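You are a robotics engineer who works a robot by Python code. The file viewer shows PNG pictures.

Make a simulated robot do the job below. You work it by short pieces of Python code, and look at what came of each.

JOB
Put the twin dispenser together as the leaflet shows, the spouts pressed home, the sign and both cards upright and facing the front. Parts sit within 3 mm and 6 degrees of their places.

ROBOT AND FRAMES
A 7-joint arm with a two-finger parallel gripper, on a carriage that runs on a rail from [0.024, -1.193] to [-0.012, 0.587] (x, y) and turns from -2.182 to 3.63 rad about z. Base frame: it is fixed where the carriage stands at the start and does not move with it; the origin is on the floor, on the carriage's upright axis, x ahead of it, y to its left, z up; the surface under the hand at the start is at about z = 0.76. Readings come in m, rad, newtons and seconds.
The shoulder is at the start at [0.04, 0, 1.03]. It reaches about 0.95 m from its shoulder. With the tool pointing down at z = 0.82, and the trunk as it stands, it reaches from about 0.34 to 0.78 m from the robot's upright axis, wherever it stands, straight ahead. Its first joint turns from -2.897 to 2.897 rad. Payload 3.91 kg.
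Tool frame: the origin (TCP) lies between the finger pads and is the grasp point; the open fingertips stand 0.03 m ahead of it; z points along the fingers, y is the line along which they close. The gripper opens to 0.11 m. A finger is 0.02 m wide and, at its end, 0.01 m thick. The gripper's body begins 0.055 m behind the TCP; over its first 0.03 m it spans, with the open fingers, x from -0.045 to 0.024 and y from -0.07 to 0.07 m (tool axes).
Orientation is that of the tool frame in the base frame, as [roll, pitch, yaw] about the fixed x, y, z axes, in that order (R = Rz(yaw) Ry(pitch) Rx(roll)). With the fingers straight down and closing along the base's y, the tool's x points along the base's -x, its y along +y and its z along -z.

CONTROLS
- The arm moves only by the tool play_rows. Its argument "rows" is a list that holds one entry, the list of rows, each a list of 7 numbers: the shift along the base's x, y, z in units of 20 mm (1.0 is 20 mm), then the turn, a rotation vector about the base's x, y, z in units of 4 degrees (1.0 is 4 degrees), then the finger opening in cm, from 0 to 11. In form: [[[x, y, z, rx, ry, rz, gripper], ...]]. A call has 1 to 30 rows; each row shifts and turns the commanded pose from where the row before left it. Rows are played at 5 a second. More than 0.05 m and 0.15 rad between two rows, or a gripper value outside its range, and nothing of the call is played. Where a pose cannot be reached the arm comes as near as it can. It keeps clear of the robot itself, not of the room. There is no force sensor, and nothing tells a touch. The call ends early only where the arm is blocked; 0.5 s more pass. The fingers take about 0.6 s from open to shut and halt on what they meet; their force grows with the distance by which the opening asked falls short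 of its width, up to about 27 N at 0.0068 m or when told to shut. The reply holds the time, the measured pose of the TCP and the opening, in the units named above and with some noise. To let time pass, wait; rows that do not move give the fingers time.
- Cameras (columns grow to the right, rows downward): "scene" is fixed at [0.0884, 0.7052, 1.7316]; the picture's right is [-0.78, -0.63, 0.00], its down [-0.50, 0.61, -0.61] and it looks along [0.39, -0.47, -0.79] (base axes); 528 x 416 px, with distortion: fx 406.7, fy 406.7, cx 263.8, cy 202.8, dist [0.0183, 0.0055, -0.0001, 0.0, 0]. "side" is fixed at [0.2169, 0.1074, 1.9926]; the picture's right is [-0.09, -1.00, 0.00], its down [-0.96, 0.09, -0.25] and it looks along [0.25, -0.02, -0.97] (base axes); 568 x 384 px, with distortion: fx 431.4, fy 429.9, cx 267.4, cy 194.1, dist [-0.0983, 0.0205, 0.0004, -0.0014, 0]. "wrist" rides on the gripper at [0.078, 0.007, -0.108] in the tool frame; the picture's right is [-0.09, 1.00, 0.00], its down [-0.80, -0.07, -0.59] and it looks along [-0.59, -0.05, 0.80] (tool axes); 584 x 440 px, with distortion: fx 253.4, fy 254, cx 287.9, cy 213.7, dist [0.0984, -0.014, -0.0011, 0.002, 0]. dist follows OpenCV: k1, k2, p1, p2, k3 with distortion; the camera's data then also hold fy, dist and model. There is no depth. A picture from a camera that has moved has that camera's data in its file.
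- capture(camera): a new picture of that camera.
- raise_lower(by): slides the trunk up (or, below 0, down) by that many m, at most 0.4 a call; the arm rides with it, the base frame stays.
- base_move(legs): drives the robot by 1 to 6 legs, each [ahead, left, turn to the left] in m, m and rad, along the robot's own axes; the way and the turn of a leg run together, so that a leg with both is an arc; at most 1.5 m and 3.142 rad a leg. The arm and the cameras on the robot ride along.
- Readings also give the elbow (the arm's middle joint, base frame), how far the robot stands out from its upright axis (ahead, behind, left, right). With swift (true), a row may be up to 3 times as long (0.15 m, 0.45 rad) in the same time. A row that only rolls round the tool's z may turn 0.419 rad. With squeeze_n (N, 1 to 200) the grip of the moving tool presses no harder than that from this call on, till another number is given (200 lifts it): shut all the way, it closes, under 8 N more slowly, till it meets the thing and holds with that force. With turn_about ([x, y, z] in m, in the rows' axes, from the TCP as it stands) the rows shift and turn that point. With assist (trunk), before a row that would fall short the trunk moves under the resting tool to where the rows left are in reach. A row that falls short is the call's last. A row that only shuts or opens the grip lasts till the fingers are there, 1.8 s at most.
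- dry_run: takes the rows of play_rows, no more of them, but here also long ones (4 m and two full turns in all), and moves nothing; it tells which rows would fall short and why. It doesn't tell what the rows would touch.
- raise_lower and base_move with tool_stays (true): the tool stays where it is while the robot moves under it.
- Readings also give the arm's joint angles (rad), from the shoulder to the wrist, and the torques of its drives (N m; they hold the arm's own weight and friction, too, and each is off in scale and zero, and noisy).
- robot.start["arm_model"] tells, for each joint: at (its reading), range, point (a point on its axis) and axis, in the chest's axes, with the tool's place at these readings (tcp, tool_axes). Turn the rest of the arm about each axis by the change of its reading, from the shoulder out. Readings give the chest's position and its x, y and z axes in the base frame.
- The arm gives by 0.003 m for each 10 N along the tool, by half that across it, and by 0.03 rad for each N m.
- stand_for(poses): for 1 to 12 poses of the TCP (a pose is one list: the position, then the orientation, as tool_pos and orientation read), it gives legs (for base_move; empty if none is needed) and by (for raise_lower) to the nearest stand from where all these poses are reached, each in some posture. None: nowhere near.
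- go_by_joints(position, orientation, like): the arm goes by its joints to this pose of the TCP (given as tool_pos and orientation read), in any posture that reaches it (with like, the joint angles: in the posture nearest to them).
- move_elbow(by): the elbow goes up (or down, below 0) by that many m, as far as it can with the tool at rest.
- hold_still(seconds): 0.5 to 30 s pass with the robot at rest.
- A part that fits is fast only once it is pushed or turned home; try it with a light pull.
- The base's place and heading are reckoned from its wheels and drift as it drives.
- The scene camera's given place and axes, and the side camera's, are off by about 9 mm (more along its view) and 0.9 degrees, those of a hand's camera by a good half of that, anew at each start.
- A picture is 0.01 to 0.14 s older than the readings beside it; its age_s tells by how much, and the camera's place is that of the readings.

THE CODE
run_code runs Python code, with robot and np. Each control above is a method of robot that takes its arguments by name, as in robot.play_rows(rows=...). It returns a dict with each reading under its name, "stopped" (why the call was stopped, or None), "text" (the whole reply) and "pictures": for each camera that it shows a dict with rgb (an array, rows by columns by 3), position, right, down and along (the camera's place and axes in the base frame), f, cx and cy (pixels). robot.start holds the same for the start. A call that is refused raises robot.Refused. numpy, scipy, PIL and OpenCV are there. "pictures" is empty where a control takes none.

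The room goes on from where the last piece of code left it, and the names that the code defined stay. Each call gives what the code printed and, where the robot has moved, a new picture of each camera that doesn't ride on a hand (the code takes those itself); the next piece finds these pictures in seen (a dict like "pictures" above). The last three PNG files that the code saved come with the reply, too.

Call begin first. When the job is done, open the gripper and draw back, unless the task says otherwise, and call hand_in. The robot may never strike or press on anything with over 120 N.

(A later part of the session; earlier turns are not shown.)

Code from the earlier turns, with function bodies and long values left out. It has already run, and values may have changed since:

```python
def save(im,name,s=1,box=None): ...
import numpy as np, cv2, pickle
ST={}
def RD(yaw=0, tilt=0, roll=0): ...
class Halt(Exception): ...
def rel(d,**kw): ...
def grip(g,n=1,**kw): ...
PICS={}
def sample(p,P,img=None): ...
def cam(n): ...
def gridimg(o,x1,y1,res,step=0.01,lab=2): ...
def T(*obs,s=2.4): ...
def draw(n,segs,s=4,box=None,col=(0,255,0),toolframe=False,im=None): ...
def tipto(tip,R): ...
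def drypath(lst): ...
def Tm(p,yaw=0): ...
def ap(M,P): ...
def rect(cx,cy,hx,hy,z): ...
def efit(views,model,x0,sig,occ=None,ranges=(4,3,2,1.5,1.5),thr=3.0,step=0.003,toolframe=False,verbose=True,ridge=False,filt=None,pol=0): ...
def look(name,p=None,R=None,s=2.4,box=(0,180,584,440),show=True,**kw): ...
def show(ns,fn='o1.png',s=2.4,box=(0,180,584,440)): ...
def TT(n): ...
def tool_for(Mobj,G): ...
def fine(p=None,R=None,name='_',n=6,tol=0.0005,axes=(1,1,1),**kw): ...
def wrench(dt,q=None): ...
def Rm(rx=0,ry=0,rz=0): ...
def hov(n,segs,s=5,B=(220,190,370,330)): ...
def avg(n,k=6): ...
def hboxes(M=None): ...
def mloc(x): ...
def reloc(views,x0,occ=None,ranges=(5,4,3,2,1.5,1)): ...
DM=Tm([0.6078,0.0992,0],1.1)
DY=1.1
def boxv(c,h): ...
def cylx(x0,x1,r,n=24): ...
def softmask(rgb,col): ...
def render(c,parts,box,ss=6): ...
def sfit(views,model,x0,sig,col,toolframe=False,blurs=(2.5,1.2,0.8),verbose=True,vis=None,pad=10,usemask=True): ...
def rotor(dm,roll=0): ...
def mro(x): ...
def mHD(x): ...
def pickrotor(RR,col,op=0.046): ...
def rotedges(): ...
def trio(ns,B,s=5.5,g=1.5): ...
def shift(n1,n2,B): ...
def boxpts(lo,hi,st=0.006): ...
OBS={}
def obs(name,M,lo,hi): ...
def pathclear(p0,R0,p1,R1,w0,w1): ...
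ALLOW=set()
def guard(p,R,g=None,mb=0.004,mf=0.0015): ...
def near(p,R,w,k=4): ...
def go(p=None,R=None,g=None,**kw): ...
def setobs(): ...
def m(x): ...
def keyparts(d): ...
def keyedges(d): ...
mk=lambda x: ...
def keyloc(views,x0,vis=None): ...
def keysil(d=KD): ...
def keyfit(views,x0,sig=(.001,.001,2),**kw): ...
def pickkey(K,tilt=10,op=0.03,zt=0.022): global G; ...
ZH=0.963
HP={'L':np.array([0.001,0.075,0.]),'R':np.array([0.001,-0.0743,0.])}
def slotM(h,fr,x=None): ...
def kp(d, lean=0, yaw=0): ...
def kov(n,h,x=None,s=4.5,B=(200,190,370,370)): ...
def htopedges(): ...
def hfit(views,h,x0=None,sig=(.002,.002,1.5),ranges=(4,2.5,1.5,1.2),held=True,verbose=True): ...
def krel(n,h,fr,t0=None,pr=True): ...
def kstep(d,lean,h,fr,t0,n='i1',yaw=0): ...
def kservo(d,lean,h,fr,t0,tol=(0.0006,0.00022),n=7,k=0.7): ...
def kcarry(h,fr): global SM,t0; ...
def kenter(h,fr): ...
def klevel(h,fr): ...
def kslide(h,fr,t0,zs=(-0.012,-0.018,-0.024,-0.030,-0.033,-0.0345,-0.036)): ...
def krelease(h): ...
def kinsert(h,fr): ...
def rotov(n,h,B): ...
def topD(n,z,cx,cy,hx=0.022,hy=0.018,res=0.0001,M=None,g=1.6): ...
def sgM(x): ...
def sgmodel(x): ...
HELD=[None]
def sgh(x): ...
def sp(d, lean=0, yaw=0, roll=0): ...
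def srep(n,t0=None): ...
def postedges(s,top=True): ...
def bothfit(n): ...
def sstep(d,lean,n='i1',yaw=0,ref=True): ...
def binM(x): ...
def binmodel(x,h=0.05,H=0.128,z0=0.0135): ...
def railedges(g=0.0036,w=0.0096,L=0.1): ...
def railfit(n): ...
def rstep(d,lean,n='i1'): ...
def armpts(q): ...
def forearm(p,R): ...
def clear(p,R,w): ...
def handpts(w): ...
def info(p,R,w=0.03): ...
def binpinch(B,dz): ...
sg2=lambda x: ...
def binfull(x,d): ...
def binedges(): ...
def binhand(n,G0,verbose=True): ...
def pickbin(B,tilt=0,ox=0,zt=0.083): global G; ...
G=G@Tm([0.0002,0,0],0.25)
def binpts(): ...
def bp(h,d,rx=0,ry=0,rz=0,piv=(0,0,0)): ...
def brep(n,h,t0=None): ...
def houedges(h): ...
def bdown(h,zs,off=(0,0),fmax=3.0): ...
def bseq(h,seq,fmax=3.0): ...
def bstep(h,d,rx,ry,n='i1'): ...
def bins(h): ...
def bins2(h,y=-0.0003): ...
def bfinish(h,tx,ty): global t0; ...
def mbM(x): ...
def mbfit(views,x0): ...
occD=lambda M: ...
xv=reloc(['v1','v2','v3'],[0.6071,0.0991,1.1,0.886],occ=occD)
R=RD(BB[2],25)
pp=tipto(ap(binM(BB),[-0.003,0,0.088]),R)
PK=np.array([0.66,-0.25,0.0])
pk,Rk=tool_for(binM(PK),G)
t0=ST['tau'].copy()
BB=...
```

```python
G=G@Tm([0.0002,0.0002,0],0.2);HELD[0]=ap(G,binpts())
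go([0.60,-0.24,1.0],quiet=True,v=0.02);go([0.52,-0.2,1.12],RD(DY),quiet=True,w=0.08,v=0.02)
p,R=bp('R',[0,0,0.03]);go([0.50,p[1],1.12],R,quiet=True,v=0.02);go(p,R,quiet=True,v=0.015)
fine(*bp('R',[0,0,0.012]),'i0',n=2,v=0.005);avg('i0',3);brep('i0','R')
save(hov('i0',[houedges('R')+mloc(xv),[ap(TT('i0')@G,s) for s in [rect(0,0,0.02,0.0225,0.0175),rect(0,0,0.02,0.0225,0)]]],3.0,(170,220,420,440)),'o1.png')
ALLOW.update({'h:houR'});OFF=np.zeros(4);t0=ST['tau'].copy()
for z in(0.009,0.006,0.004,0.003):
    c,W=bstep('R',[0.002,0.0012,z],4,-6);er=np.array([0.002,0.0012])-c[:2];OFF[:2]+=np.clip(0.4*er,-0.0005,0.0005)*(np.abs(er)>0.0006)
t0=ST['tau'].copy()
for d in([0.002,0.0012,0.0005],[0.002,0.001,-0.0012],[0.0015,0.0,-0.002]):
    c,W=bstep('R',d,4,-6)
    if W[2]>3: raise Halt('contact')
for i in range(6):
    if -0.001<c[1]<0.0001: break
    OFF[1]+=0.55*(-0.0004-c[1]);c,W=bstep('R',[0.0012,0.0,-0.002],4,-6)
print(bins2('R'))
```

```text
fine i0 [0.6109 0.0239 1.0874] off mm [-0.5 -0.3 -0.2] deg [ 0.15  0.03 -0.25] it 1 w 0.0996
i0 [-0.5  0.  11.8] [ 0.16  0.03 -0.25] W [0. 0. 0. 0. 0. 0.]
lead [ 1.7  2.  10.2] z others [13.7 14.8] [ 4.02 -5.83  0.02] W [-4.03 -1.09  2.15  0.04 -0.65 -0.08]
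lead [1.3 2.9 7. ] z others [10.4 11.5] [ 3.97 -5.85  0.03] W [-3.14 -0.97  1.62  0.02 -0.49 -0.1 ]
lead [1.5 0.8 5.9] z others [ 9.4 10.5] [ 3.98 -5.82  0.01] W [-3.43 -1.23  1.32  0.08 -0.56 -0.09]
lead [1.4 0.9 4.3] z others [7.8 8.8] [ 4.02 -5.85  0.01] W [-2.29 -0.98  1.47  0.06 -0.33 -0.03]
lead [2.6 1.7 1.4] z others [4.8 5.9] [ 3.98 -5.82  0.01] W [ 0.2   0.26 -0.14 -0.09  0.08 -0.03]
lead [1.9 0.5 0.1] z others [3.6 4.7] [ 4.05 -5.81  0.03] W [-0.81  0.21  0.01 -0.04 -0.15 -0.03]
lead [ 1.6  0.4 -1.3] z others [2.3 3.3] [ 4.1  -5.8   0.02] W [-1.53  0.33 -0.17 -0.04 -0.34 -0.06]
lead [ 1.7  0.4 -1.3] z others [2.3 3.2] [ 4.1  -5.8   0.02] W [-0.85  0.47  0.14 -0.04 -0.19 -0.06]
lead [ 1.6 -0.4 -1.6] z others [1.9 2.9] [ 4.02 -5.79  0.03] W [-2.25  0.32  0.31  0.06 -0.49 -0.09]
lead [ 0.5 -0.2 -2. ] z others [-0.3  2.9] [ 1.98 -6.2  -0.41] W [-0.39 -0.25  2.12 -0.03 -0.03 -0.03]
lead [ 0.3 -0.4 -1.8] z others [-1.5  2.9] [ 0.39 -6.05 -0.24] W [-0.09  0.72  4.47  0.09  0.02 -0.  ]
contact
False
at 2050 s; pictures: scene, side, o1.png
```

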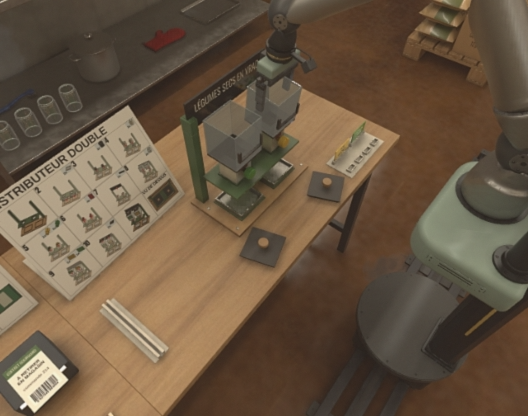

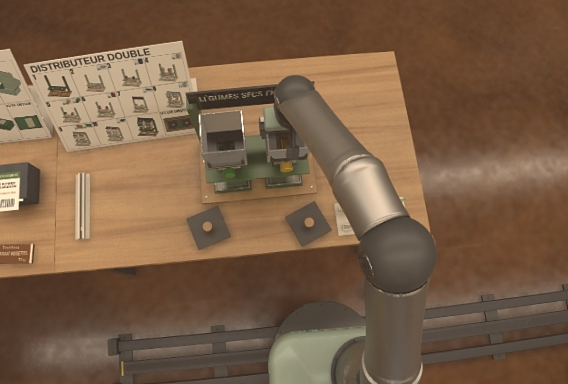

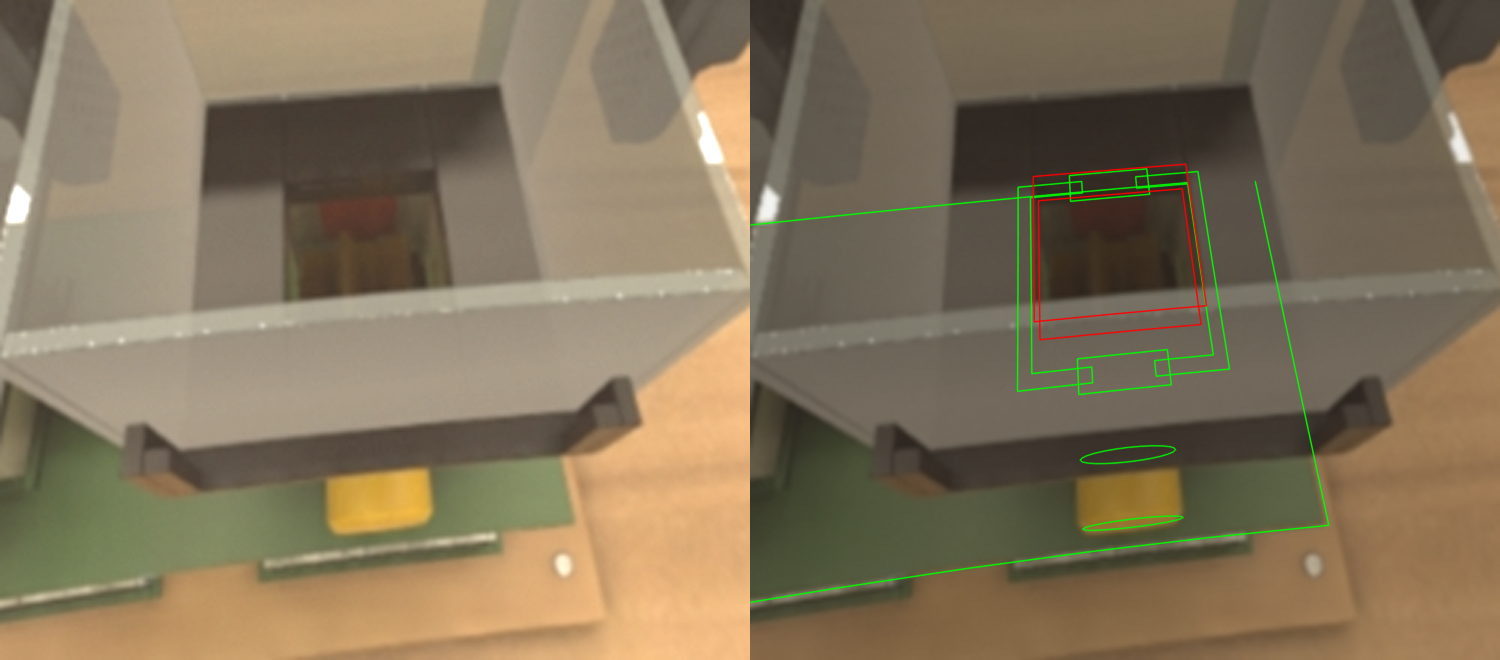

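```python
print(OFF)
c,W=bstep('R',[0.0006,0,0.001],2,-6)
c,W=bstep('R',[0.002,0,0.001],2,-6)
for z in(-0.001,-0.0025):
    c,W=bstep('R',[0.002,0,z],2,-6)
    if W[2]>3: raise Halt('contact')
c,W=bstep('R',[0.002,0,-0.003],1,-6)
c,W=bstep('R',[0.002,0,-0.004],0,-6)
```

```text
[ 0.0005 -0.0017  0.      0.    ]
lead [ 0.7 -1.4  2.6] z others [4.1 7.4] [ 1.7  -6.01 -0.34] W [-0.9   0.69  0.08  0.12 -0.09 -0.  ]
lead [ 2.5 -1.   1.9] z others [3.4 6.5] [ 1.78 -5.97 -0.27] W [ 1.08  0.96 -0.01  0.04  0.24 -0.01]
lead [ 2.  -0.8 -0.4] z others [1.  4.2] [ 1.68 -5.9  -0.29] W [ 0.68  0.15  0.04  0.06  0.16 -0.01]
lead [ 1.8 -0.4 -1.2] z others [0.2 3.4] [ 1.68 -5.92 -0.28] W [-0.55  0.5  -0.53  0.01 -0.12 -0.04]
lead [ 2.3 -0.6 -1.1] z others [-0.3  3.6] [ 0.92 -5.95 -0.27] W [ 0.73  1.64  2.41 -0.29  0.21 -0.11]
lead [ 1.6 -0.7 -1.9] z others [-1.6  3. ] [ 0.3  -6.19 -0.19] W [0.07 0.61 5.09 0.14 0.06 0.06]
at 2056 s; pictures: scene, side
```

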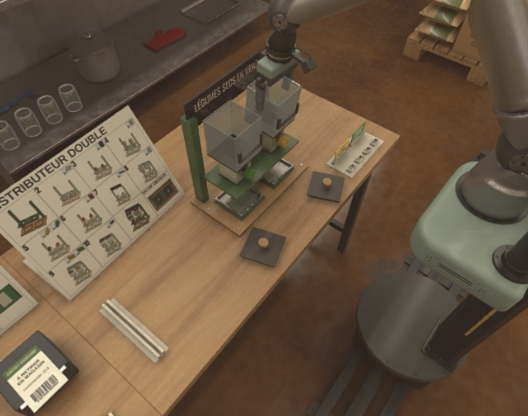

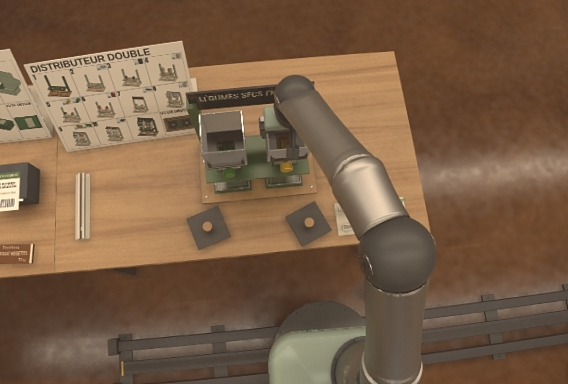

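```python
c,W=bstep('R',[0.002,0,0.0015],0,-6,'i2');avg('i2',8)
def holeview(n,h):
    B=(255,255,330,315);im=np.clip(draw(n,[],9,B).astype(float)*3,0,255).astype(np.uint8)
    a=draw(n,houedges(h)+[ap(DM@Tm([HP[h][0],HP[h][1],ZH],HP[h][2]),[(0.0235,s*0.013,0),(0.0235,s*0.013,-0.035)]) for s in(1,-1)],9,B,im=im.copy());a=draw(n,[ap(TT(n)@G,s) for s in [rect(0,0,0.02,0.0225,0.0175),rect(0,0,0.02,0.0225,0)]],9,B,col=(255,0,0),im=a)
    return np.hstack([im,a])
save(holeview('i2','R'),'o1.png')
save(hov('i2',[houedges('R')+mloc(xv),[ap(TT('i2')@G,s) for s in binedges()]],2.2,(120,220,460,440)),'o2.png')
G3=binhand('i2',G)
```

```text
lead [ 1.7 -0.2  1.5] z others [1.7 6.1] [ 0.27 -5.91 -0.23] W [ 0.07  0.52 -0.05  0.    0.03 -0.  ]
fit [ 0.0003  0.     -0.004  -0.0598 -0.0279] n [150] med px 0.15
at 2058 s; pictures: scene, side, o1.png, o2.png
```

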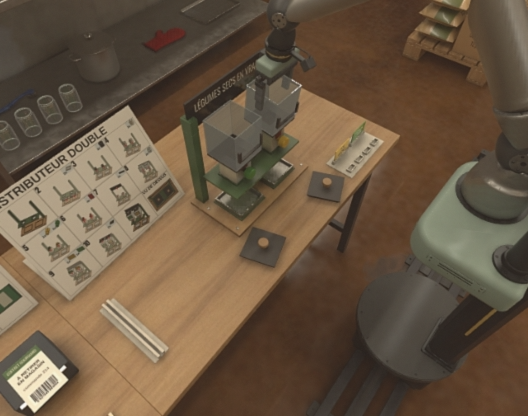

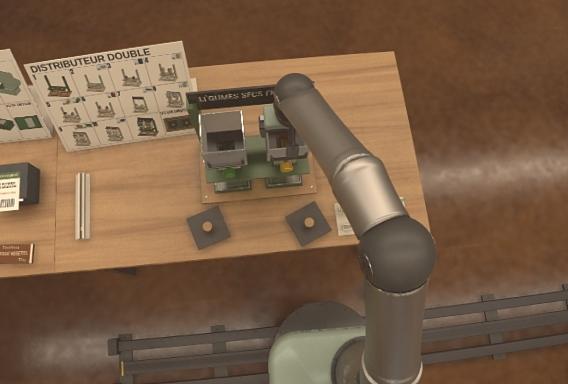

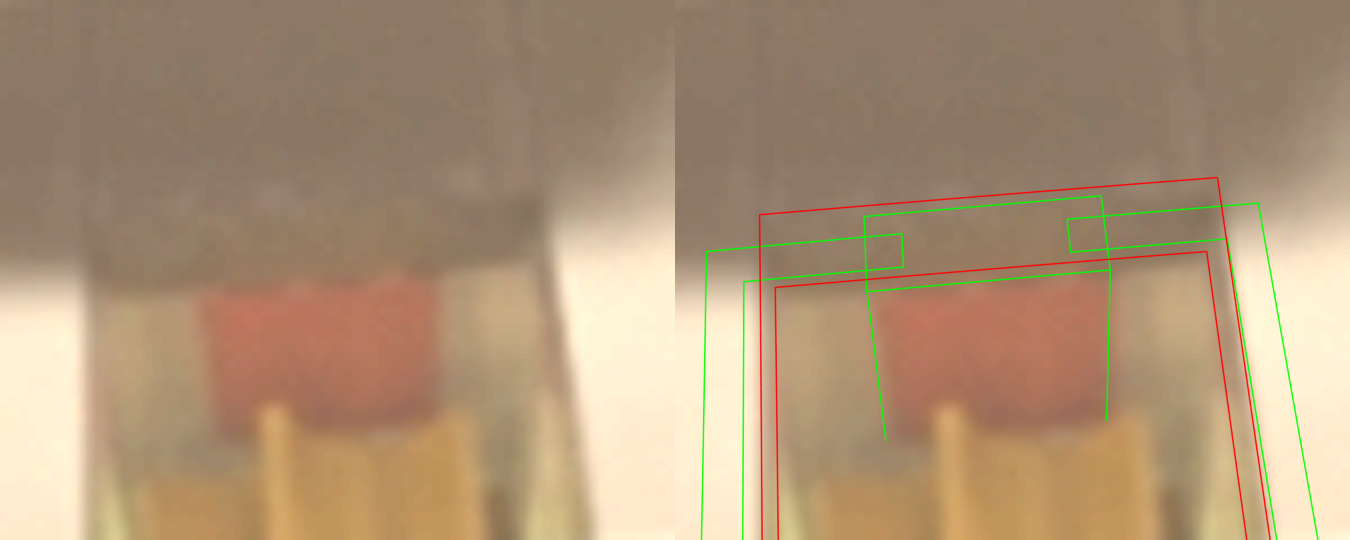

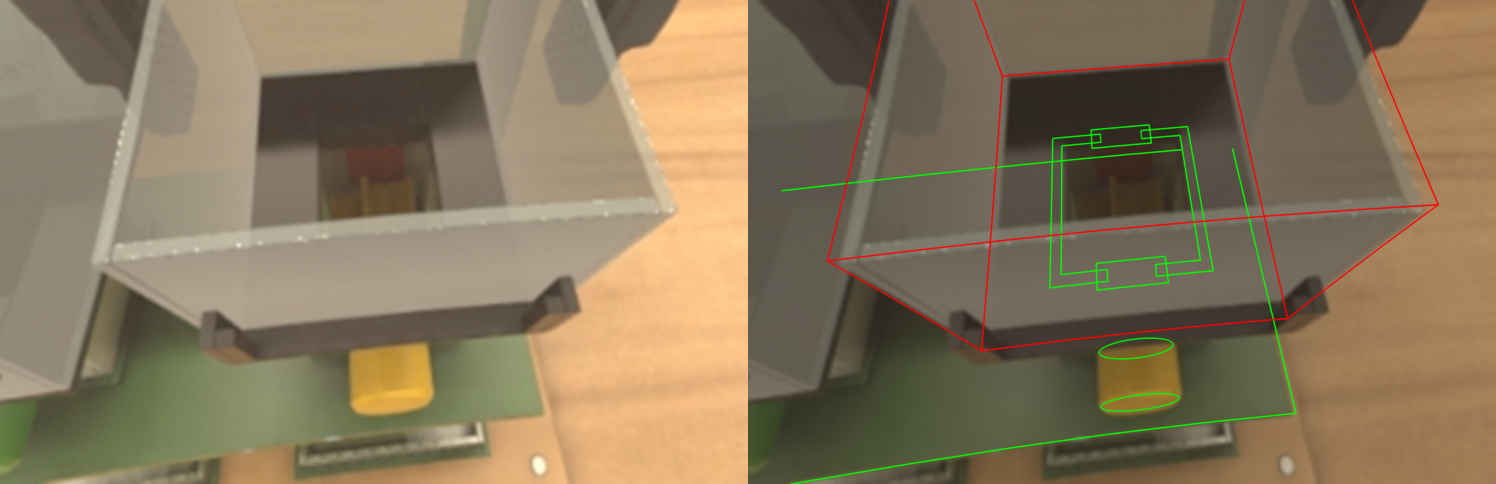

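```python
def binhand2(n,G0):
    best=None
    for dz in(0,-0.003,-0.006):
        M=lambda x:G0@Tm([0,0,0.11])@Tm(x[:3],x[3])@Rm(0,x[4],0)@Tm([0,0,-0.11])
        x=efit([n],lambda x:[ap(M(x),s) for s in binedges()],[0,0,dz,0,0],[.001,.0005,.003,.3,.3],occ=lambda x:[(M(x)@Tm([0,0,0.07]),(0.05,0.05,0.058))],toolframe=True,ranges=(4,3,2,1.5,1),thr=4,step=0.002)
    return M(x)
for n in('g4','i0','i1','i2'): print(n,PICS[n]['w']);binhand2(n,G)
look('i3',show=False);print(ST['w']);binhand2('i3',G)
save(np.vstack([draw(n,[],2.2,(120,220,460,400)) for n in('g4','i0','i3')]),'o1.png')
```

```text
g4 0.0996
fit [ 0.0004 -0.0001 -0.0003  0.1787  0.1863] n [147] med px 0.18
fit [ 0.001  -0.0001 -0.007   0.1106  2.3583] n [171] med px 0.23
fit [ 0.0005 -0.0001 -0.0064  0.1818  1.0245] n [149] med px 0.33
i0 0.0996
fit [ 0.0003  0.     -0.0041 -0.0838  0.0215] n [156] med px 0.14
fit [ 0.0003  0.     -0.0041 -0.1104  0.017 ] n [157] med px 0.16
fit [ 0.0003  0.     -0.0041 -0.0905  0.0179] n [155] med px 0.14
i1 0.0996
fit [ 0.0003  0.     -0.0041 -0.1013  0.0157] n [152] med px 0.13
fit [ 0.0003  0.     -0.0041 -0.0957  0.0201] n [154] med px 0.15
fit [ 0.0003  0.     -0.004  -0.0941  0.0007] n [151] med px 0.16
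i2 0.0996
fit [ 0.0003  0.     -0.0041 -0.101   0.0282] n [148] med px 0.13
fit [ 0.0003  0.     -0.0041 -0.1006 -0.0037] n [150] med px 0.14
fit [ 0.0003  0.0001 -0.0041 -0.0911  0.01  ] n [149] med px 0.14
0.0996
fit [ 0.0003  0.     -0.004  -0.0774 -0.013 ] n [151] med px 0.15
fit [ 0.0003  0.     -0.004  -0.093  -0.0116] n [150] med px 0.16
fit [ 0.0003  0.     -0.004  -0.0961 -0.0023] n [152] med px 0.18
at 2058 s; pictures: scene, side, o1.png
```

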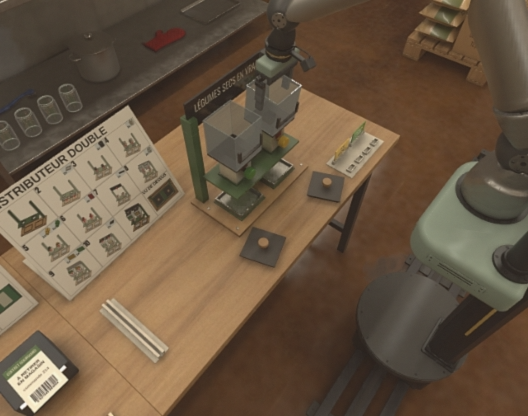

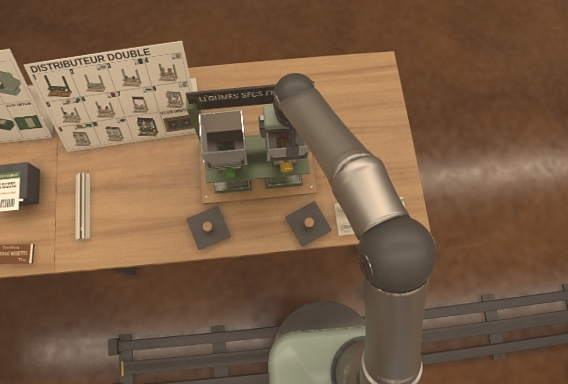

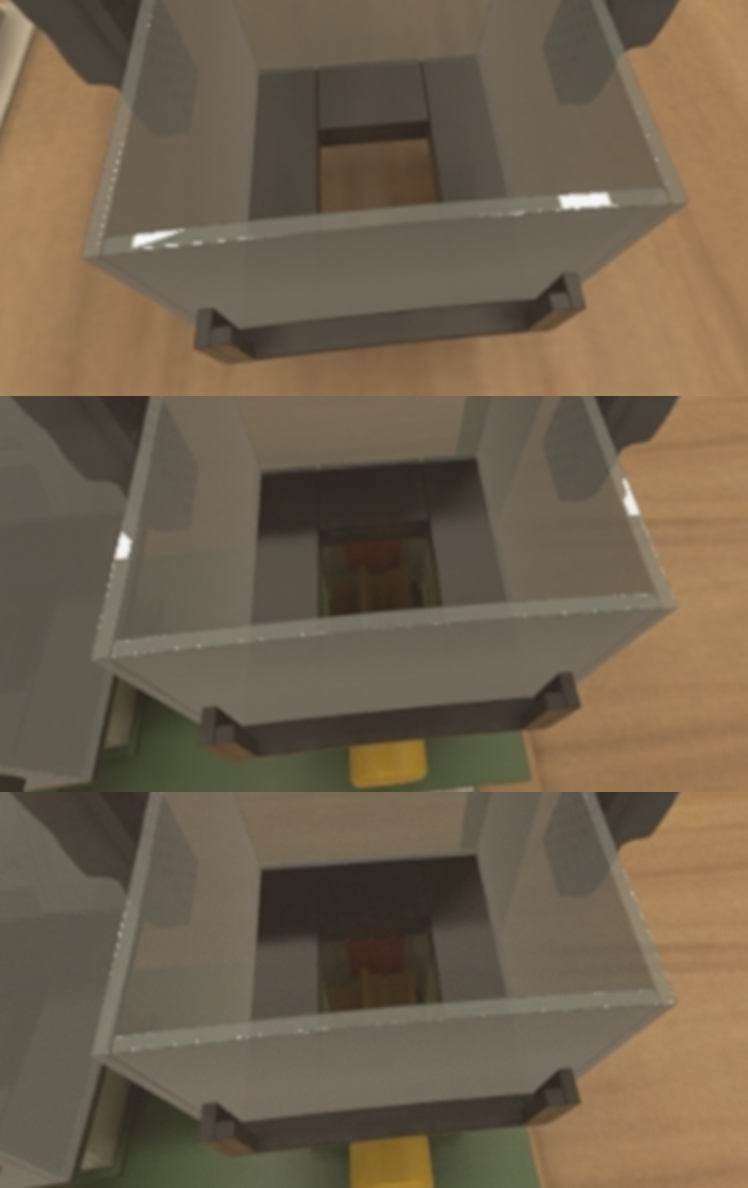

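```python
G=G@Tm([0.0001,0,-0.0037],-0.2);HELD[0]=ap(G,binpts())
OFF[0]=0;OFF[3]=0
ok=True
for d,ry in(([0.001,0,-0.003],-6),([0.0,0,-0.0032],-6),([-0.0002,0,-0.0035],-5),([-0.0002,0,-0.004],-3.5),([-0.0002,0,-0.0045],-2),([0,0,-0.0055],-0.8),([0,0,-0.007],0)):
    c,W=bstep('R',d,0,ry)
    if W[2]>3.5: print('contact');ok=False;break
    er=np.array([d[0],-0.0002])-c[:2];OFF[:2]+=np.clip(0.45*er,-0.0004,0.0004)*(np.abs(er)>0.0005)
if ok: c=bfinish('R',-0.0006,-0.0004)
```

```text
lead [-0.1  0.4 -3.1] z others [-2.9  1.5] [ 0.3  -5.87 -0.41] W [-0.6   0.51  0.07  0.01 -0.09 -0.04]
lead [ 0.1 -0.8 -2.4] z others [-2.1  2.2] [ 0.27 -5.85 -0.39] W [-0.64  0.15  0.03  0.09 -0.1  -0.01]
lead [-0.8 -0.9 -2.8] z others [-2.8  0.9] [-0.   -4.73 -0.38] W [-1.18  0.3  -0.12  0.04 -0.25 -0.06]
lead [ 0.3 -0.2 -2.6] z others [-2.5  0.2] [ 0.11 -3.58 -0.36] W [ 1.54  0.69 -1.07 -0.14  0.25 -0.04]
lead [ 0.3  0.4 -2.1] z others [-1.8 -0.4] [ 0.35 -2.2  -0.4 ] W [ 0.92  0.45  1.41 -0.04  0.11 -0.06]
lead [ 0.6  0.1 -1. ] z others [-0.9 -0.3] [ 0.18 -0.93 -0.13] W [-0.32  1.15  7.17 -0.14 -0.01 -0.05]
contact
at 2065 s; pictures: scene, side
```

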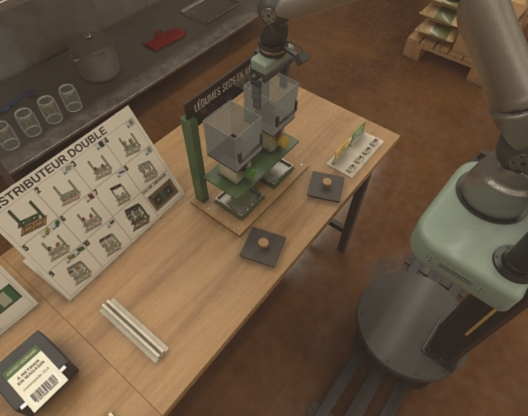

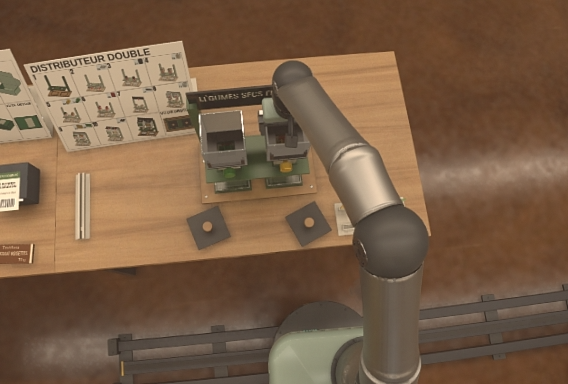

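```python
c,W=bstep('R',[-0.0002,0,-0.0035],0,-4.5)
for i in range(6):
    if -0.0016<c[0]<-0.0007 and abs(c[1]+0.0002)<0.0006: break
    er=np.array([-0.0011,-0.0002])-c[:2];OFF[:2]+=np.clip(0.55*er,-0.0008,0.0008)*(np.abs(er)>0.0004);c,W=bstep('R',[-0.0002,0,-0.0035],0,-4.5)
ok=True
for d,ry in(([-0.0003,0,-0.004],-3.5),([-0.0004,0,-0.0045],-2.3),([-0.0004,0,-0.0055],-1),([-0.0002,0,-0.007],0)):
    c,W=bstep('R',d,0,ry)
    if W[2]>3: print('contact');ok=False;break
if ok: c=bfinish('R',-0.0009,-0.0004)
```

```text
lead [ 1.8 -0.  -2.1] z others [-2.   1.4] [ 0.02 -4.39 -0.04] W [ 0.89  0.82 -0.47 -0.05  0.16 -0.03]
lead [ 0.2 -1.  -2.2] z others [-2.1  1.3] [ 0.02 -4.36 -0.04] W [-0.54  0.35  0.04  0.02 -0.18 -0.04]
lead [-1.1 -0.3 -2.8] z others [-2.8  0.6] [ 0.05 -4.36 -0.03] W [-0.58  0.5  -0.41 -0.05 -0.16 -0.04]
lead [-1.1 -1.1 -3.3] z others [-3.3 -0.4] [ 0.06 -3.71 -0.04] W [ 0.86  0.96 -1.27 -0.09  0.11 -0.05]
lead [-2.2 -0.6 -3.8] z others [-3.6 -2. ] [ 0.26 -2.3  -0.1 ] W [ 0.49  0.87 -0.42 -0.14 -0.06 -0.03]
lead [-1.4 -0.9 -3.7] z others [-3.8 -2.9] [-0.1  -1.04 -0.04] W [ 3.09  1.52 -1.67 -0.15  0.52 -0.03]
lead [-0.7 -0.5 -5.4] z others [-5.4 -5.4] [-0.01  0.1  -0.03] W [ 4.66  1.54 -1.88 -0.2   0.85 -0.03]
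lead [-0.1 -0.6 -6.3] z others [-6.3 -6.4] [-0.04  0.1  -0.08] W [ 3.81  1.1  -2.1  -0.14  0.66 -0.  ]
lead [-1.4  0.  -8.1] z others [-8.1 -8.2] [ 0.01  0.14 -0.08] W [-1.17 -0.07  0.28  0.04 -0.29 -0.01]
lead [-1.7 -0.7 -8.8] z others [-8.8 -8.9] [-0.02  0.1  -0.08] W [-1.94 -0.11  0.41  0.03 -0.46 -0.02]
lead [-0.3 -0.2 -9.6] z others [-9.6 -9.7] [-0.11  0.14 -0.02] W [ 0.51 -0.06  0.04 -0.05  0.13 -0.02]
lead [ -0.1  -0.3 -11.7] z others [-11.7 -11.7] [-0.04  0.08 -0.05] W [-1.13 -0.06  0.75 -0.02 -0.23 -0.04]
lead [  0.1   0.4 -11.4] z others [-11.5 -11.5] [-0.05  0.06 -0.05] W [-1.05 -0.09  5.05  0.07 -0.24 -0.01]
down
at 2079 s; pictures: scene, side
```

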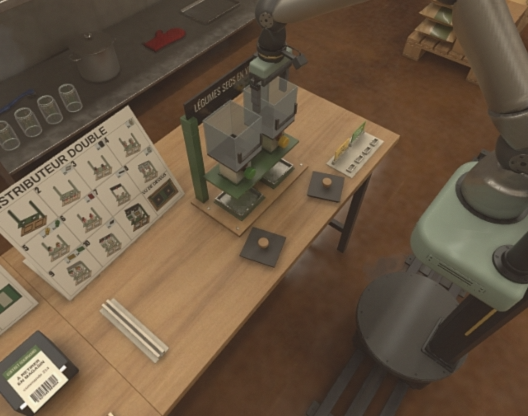

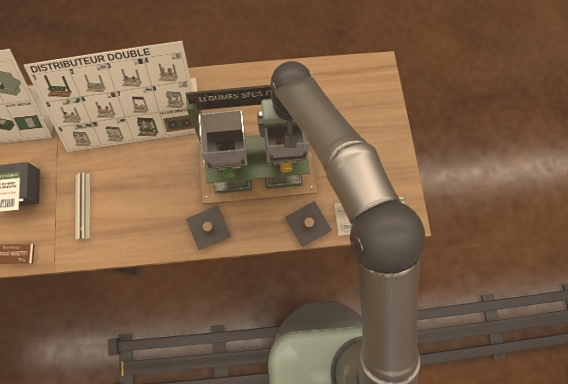

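```python
c,W=bstep('R',[0.0002,0,-0.0112],0,0);c,W=bstep('R',[-0.0004,-0.0003,-0.0112],0,0);c,W=bstep('R',[-0.0004,-0.0003,-0.0132],0,0)
grip(0.11,2);HELD[0]=None;ALLOW.clear()
rel([0,0,0.06],v=0.01,quiet=True)
obs('binR',DM,(-0.050,-0.126,0.963),(0.052,-0.024,1.080));obs('pokR',DM,(-0.059,-0.122,0.996),(-0.05,-0.028,1.034))
go(ap(DM,[-0.05,-0.075,1.135]),quiet=True)
look('e1',ap(DM,[-0.045,-0.075,1.125]),RD(DY,0),show=False);avg('e1',5)
go(ap(DM,[-0.095,-0.075,1.125]),quiet=True)
look('e2',ap(DM,[-0.09,-0.075,1.06]),RD(DY,5),show=False);avg('e2',5)
look('e3',ap(DM,[-0.11,-0.075,1.05]),RD(DY,30),show=False);avg('e3',5)
BR=mbfit(['e1','e2','e3'],[0.001,-0.075,0,0.9515])
show(['e1','e2'],'o1.png');show(['e3'],'o2.png')
```

```text
lead [ -0.5   0.2 -10.1] z others [-10.1 -10.2] [ 0.02  0.14 -0.06] W [-1.58 -0.49 -0.15  0.1  -0.34 -0.01]
lead [ -0.6   0.  -10.1] z others [-10.2 -10.2] [-0.02  0.12 -0.06] W [-2.65 -0.69  0.34  0.14 -0.59 -0.03]
lead [ -0.9  -0.7 -11.5] z others [-11.6 -11.6] [-0.06  0.08 -0.07] W [-1.08 -0.52  3.72 -0.05 -0.19 -0.03]
grip -> 0.1101
fit [ 0.0007 -0.0758  0.2414  0.9512] n [283, 107, 148] med px 0.24
at 2091 s; pictures: scene, side, o1.png, o2.png
```

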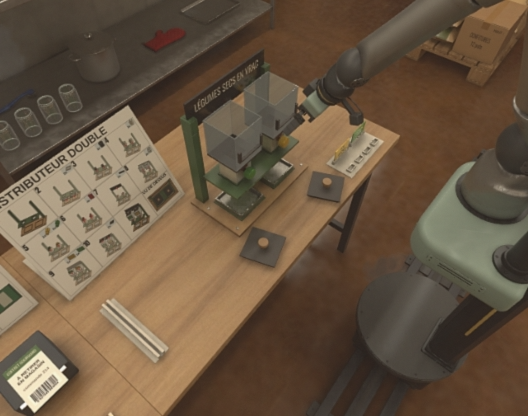

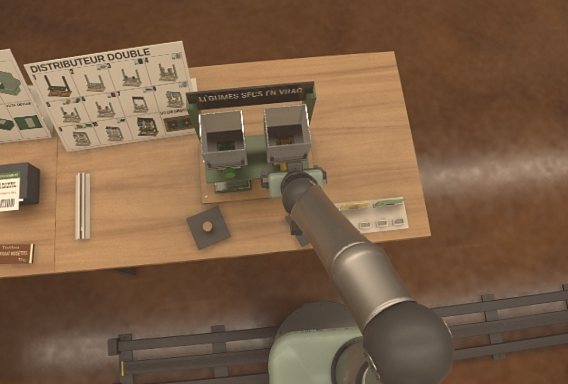

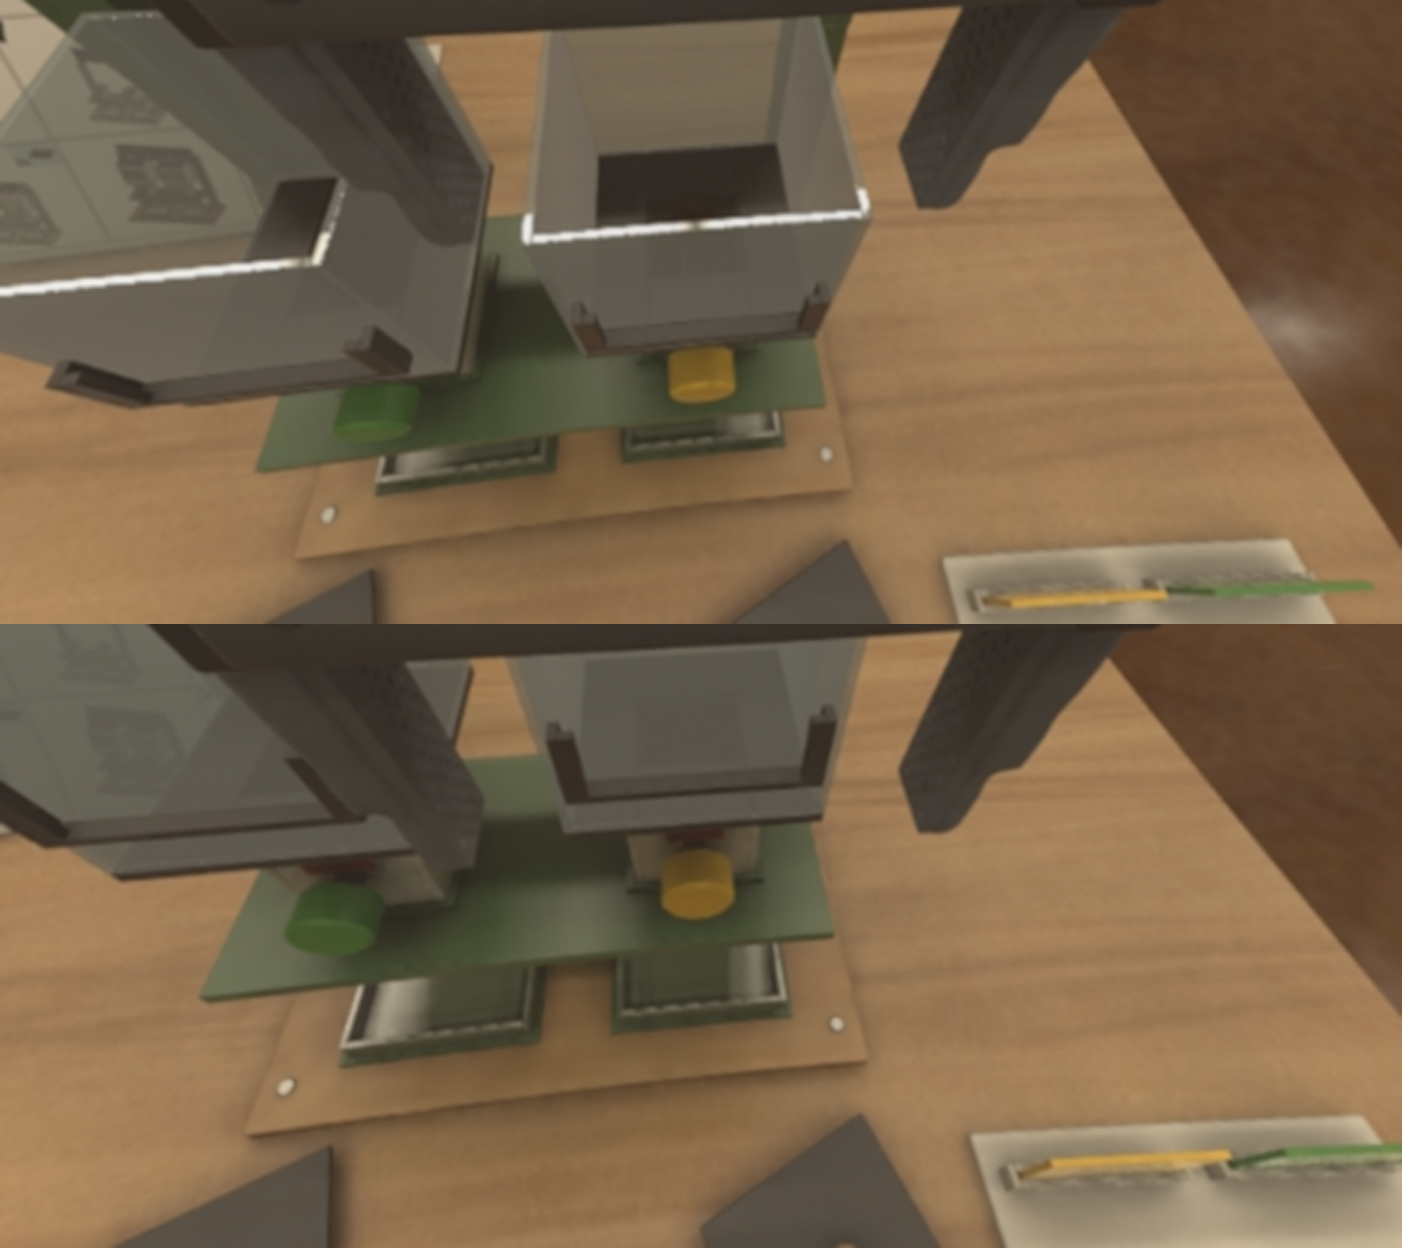

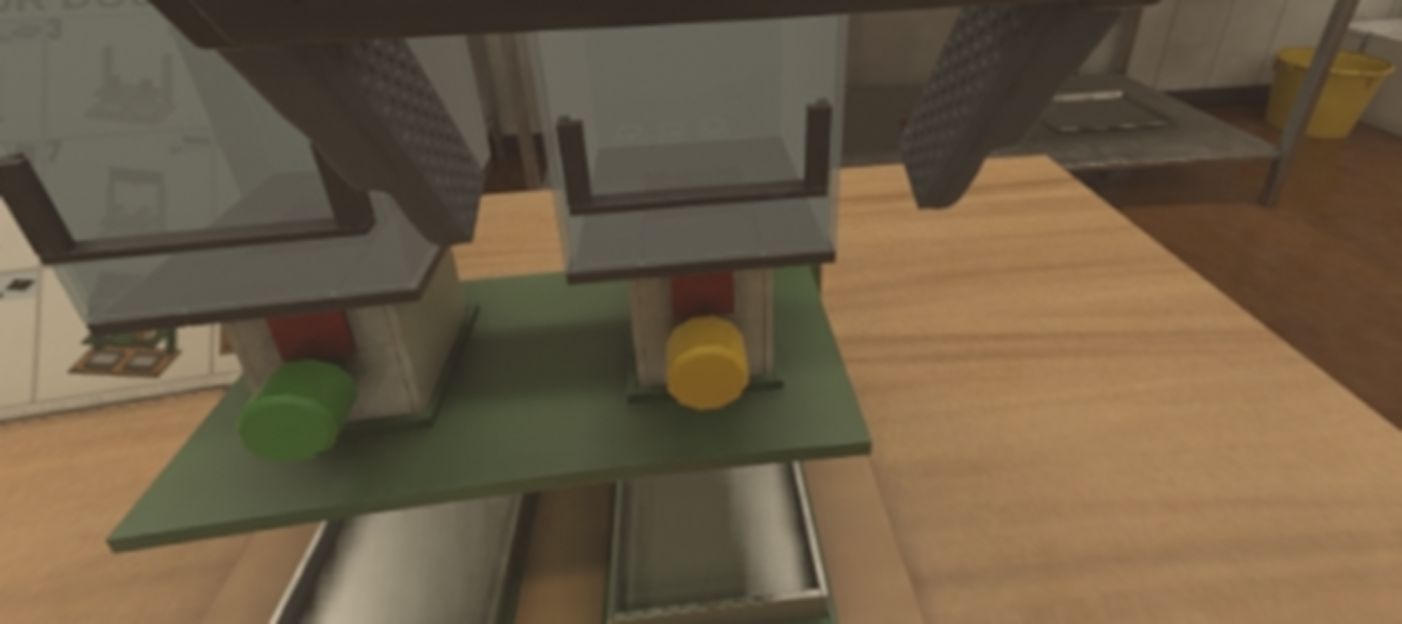

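```python
def plane(n,M,o,u,v,ur,vr,res=0.0001,g=2.0,step=0.005,lab=1):
    # rows: u from high to low, columns: v from high to low
    U,V=np.meshgrid(np.arange(ur[1],ur[0],-res),np.arange(vr[1],vr[0],-res),indexing='ij')
    P=np.array(o)+U[...,None]*np.array(u)+V[...,None]*np.array(v)
    return gridimg(np.clip(sample(cam(n),ap(M,P))*g,0,255).astype(np.uint8),ur[1],vr[1],res,step=step,lab=lab)
MR_=mbM(BR)
for o in[(('e3',559,123),('e2',549,732-624),('e1',574,318)),(('e3',832,107),('e2',837,715-624),('e1',830,297)),(('e3',572,216),('e2',567,805-624),('e1',587,352))]: print('  bin',ap(np.linalg.inv(MR_),T(*o)).round(4))
Gg4=G@Tm([0,0,0],0.2)@Tm([-0.0001,0,0.0037]);Gg4=binhand('g4',Gg4)
save(np.vstack([plane('e3',MR_,(-0.0565,0,0),(0,0,1),(0,1,0),(0.04,0.09),(-0.055,0.055),lab=2),plane('g4',TT('g4')@Gg4,(0,0,0.080),(1,0,0),(0,1,0),(-0.065,-0.04),(-0.055,0.055),lab=2),plane('e2',MR_,(0,0,0.080),(1,0,0),(0,1,0),(-0.065,-0.04),(-0.055,0.055),lab=2)]),'o1.png')
```

```text
[0.5542 0.0653 1.0306] [(0.3, 0.5), (-0.2, -0.9), (-0.1, 0.5)]
  bin [-0.0548  0.0431  0.0794]
[ 0.5558 -0.0224  1.0296] [(0.6, 0.4), (-0.4, -1.0), (-0.2, 0.5)]
  bin [-0.0552 -0.0445  0.0784]
[0.5522 0.0656 0.9967] [(0.8, -0.1), (-0.4, 0.1), (-0.4, 0.1)]
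  bin [-0.0568  0.0435  0.0455]
fit [ 0.0004 -0.0001 -0.0002  0.1672  0.1656] n [148] med px 0.13
at 2091 s; pictures: o1.png
```

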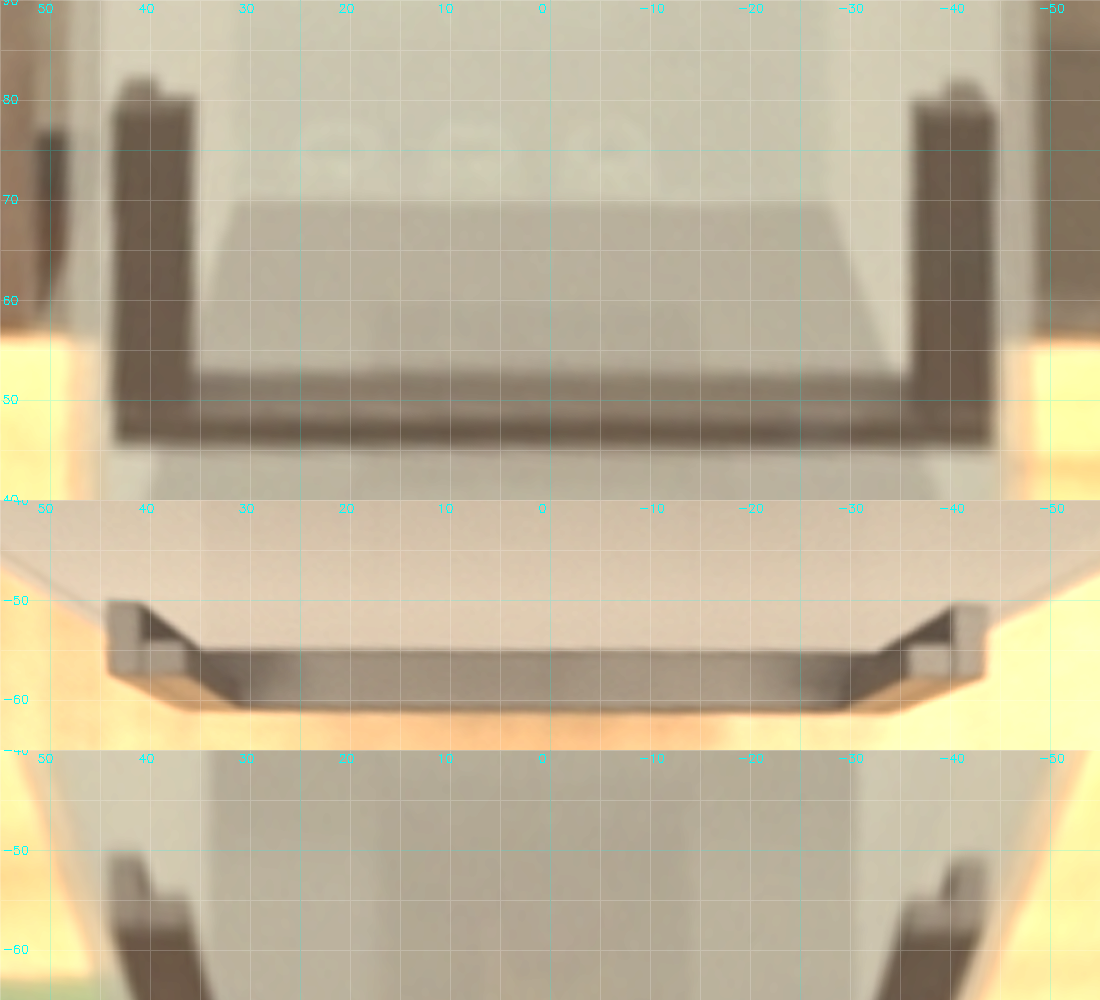

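```python
go(ap(DM,[-0.14,-0.12,1.05]),RD(DY,10),quiet=True)
go([0.47,-0.2,0.98],RD(1,0),quiet=True)
look('d1',[0.46,-0.225,0.875],RD(1,10),show=False);avg('d1',4)
look('d2',[0.53,-0.225,0.875],RD(1,0),show=False);avg('d2',4)
look('d3',[0.44,-0.275,0.86],RD(1,25),show=False);avg('d3',4)
look('d4',[0.44,-0.175,0.86],RD(1,25),show=False);avg('d4',4)
show(['d1','d2'],'o1.png');show(['d3','d4'],'o2.png');print(ST['q'])
```

```text
[ 0.422  0.682  0.25   2.436  0.093 -0.384 -0.38 ]
at 2100 s; pictures: scene, side, o1.png, o2.png
```

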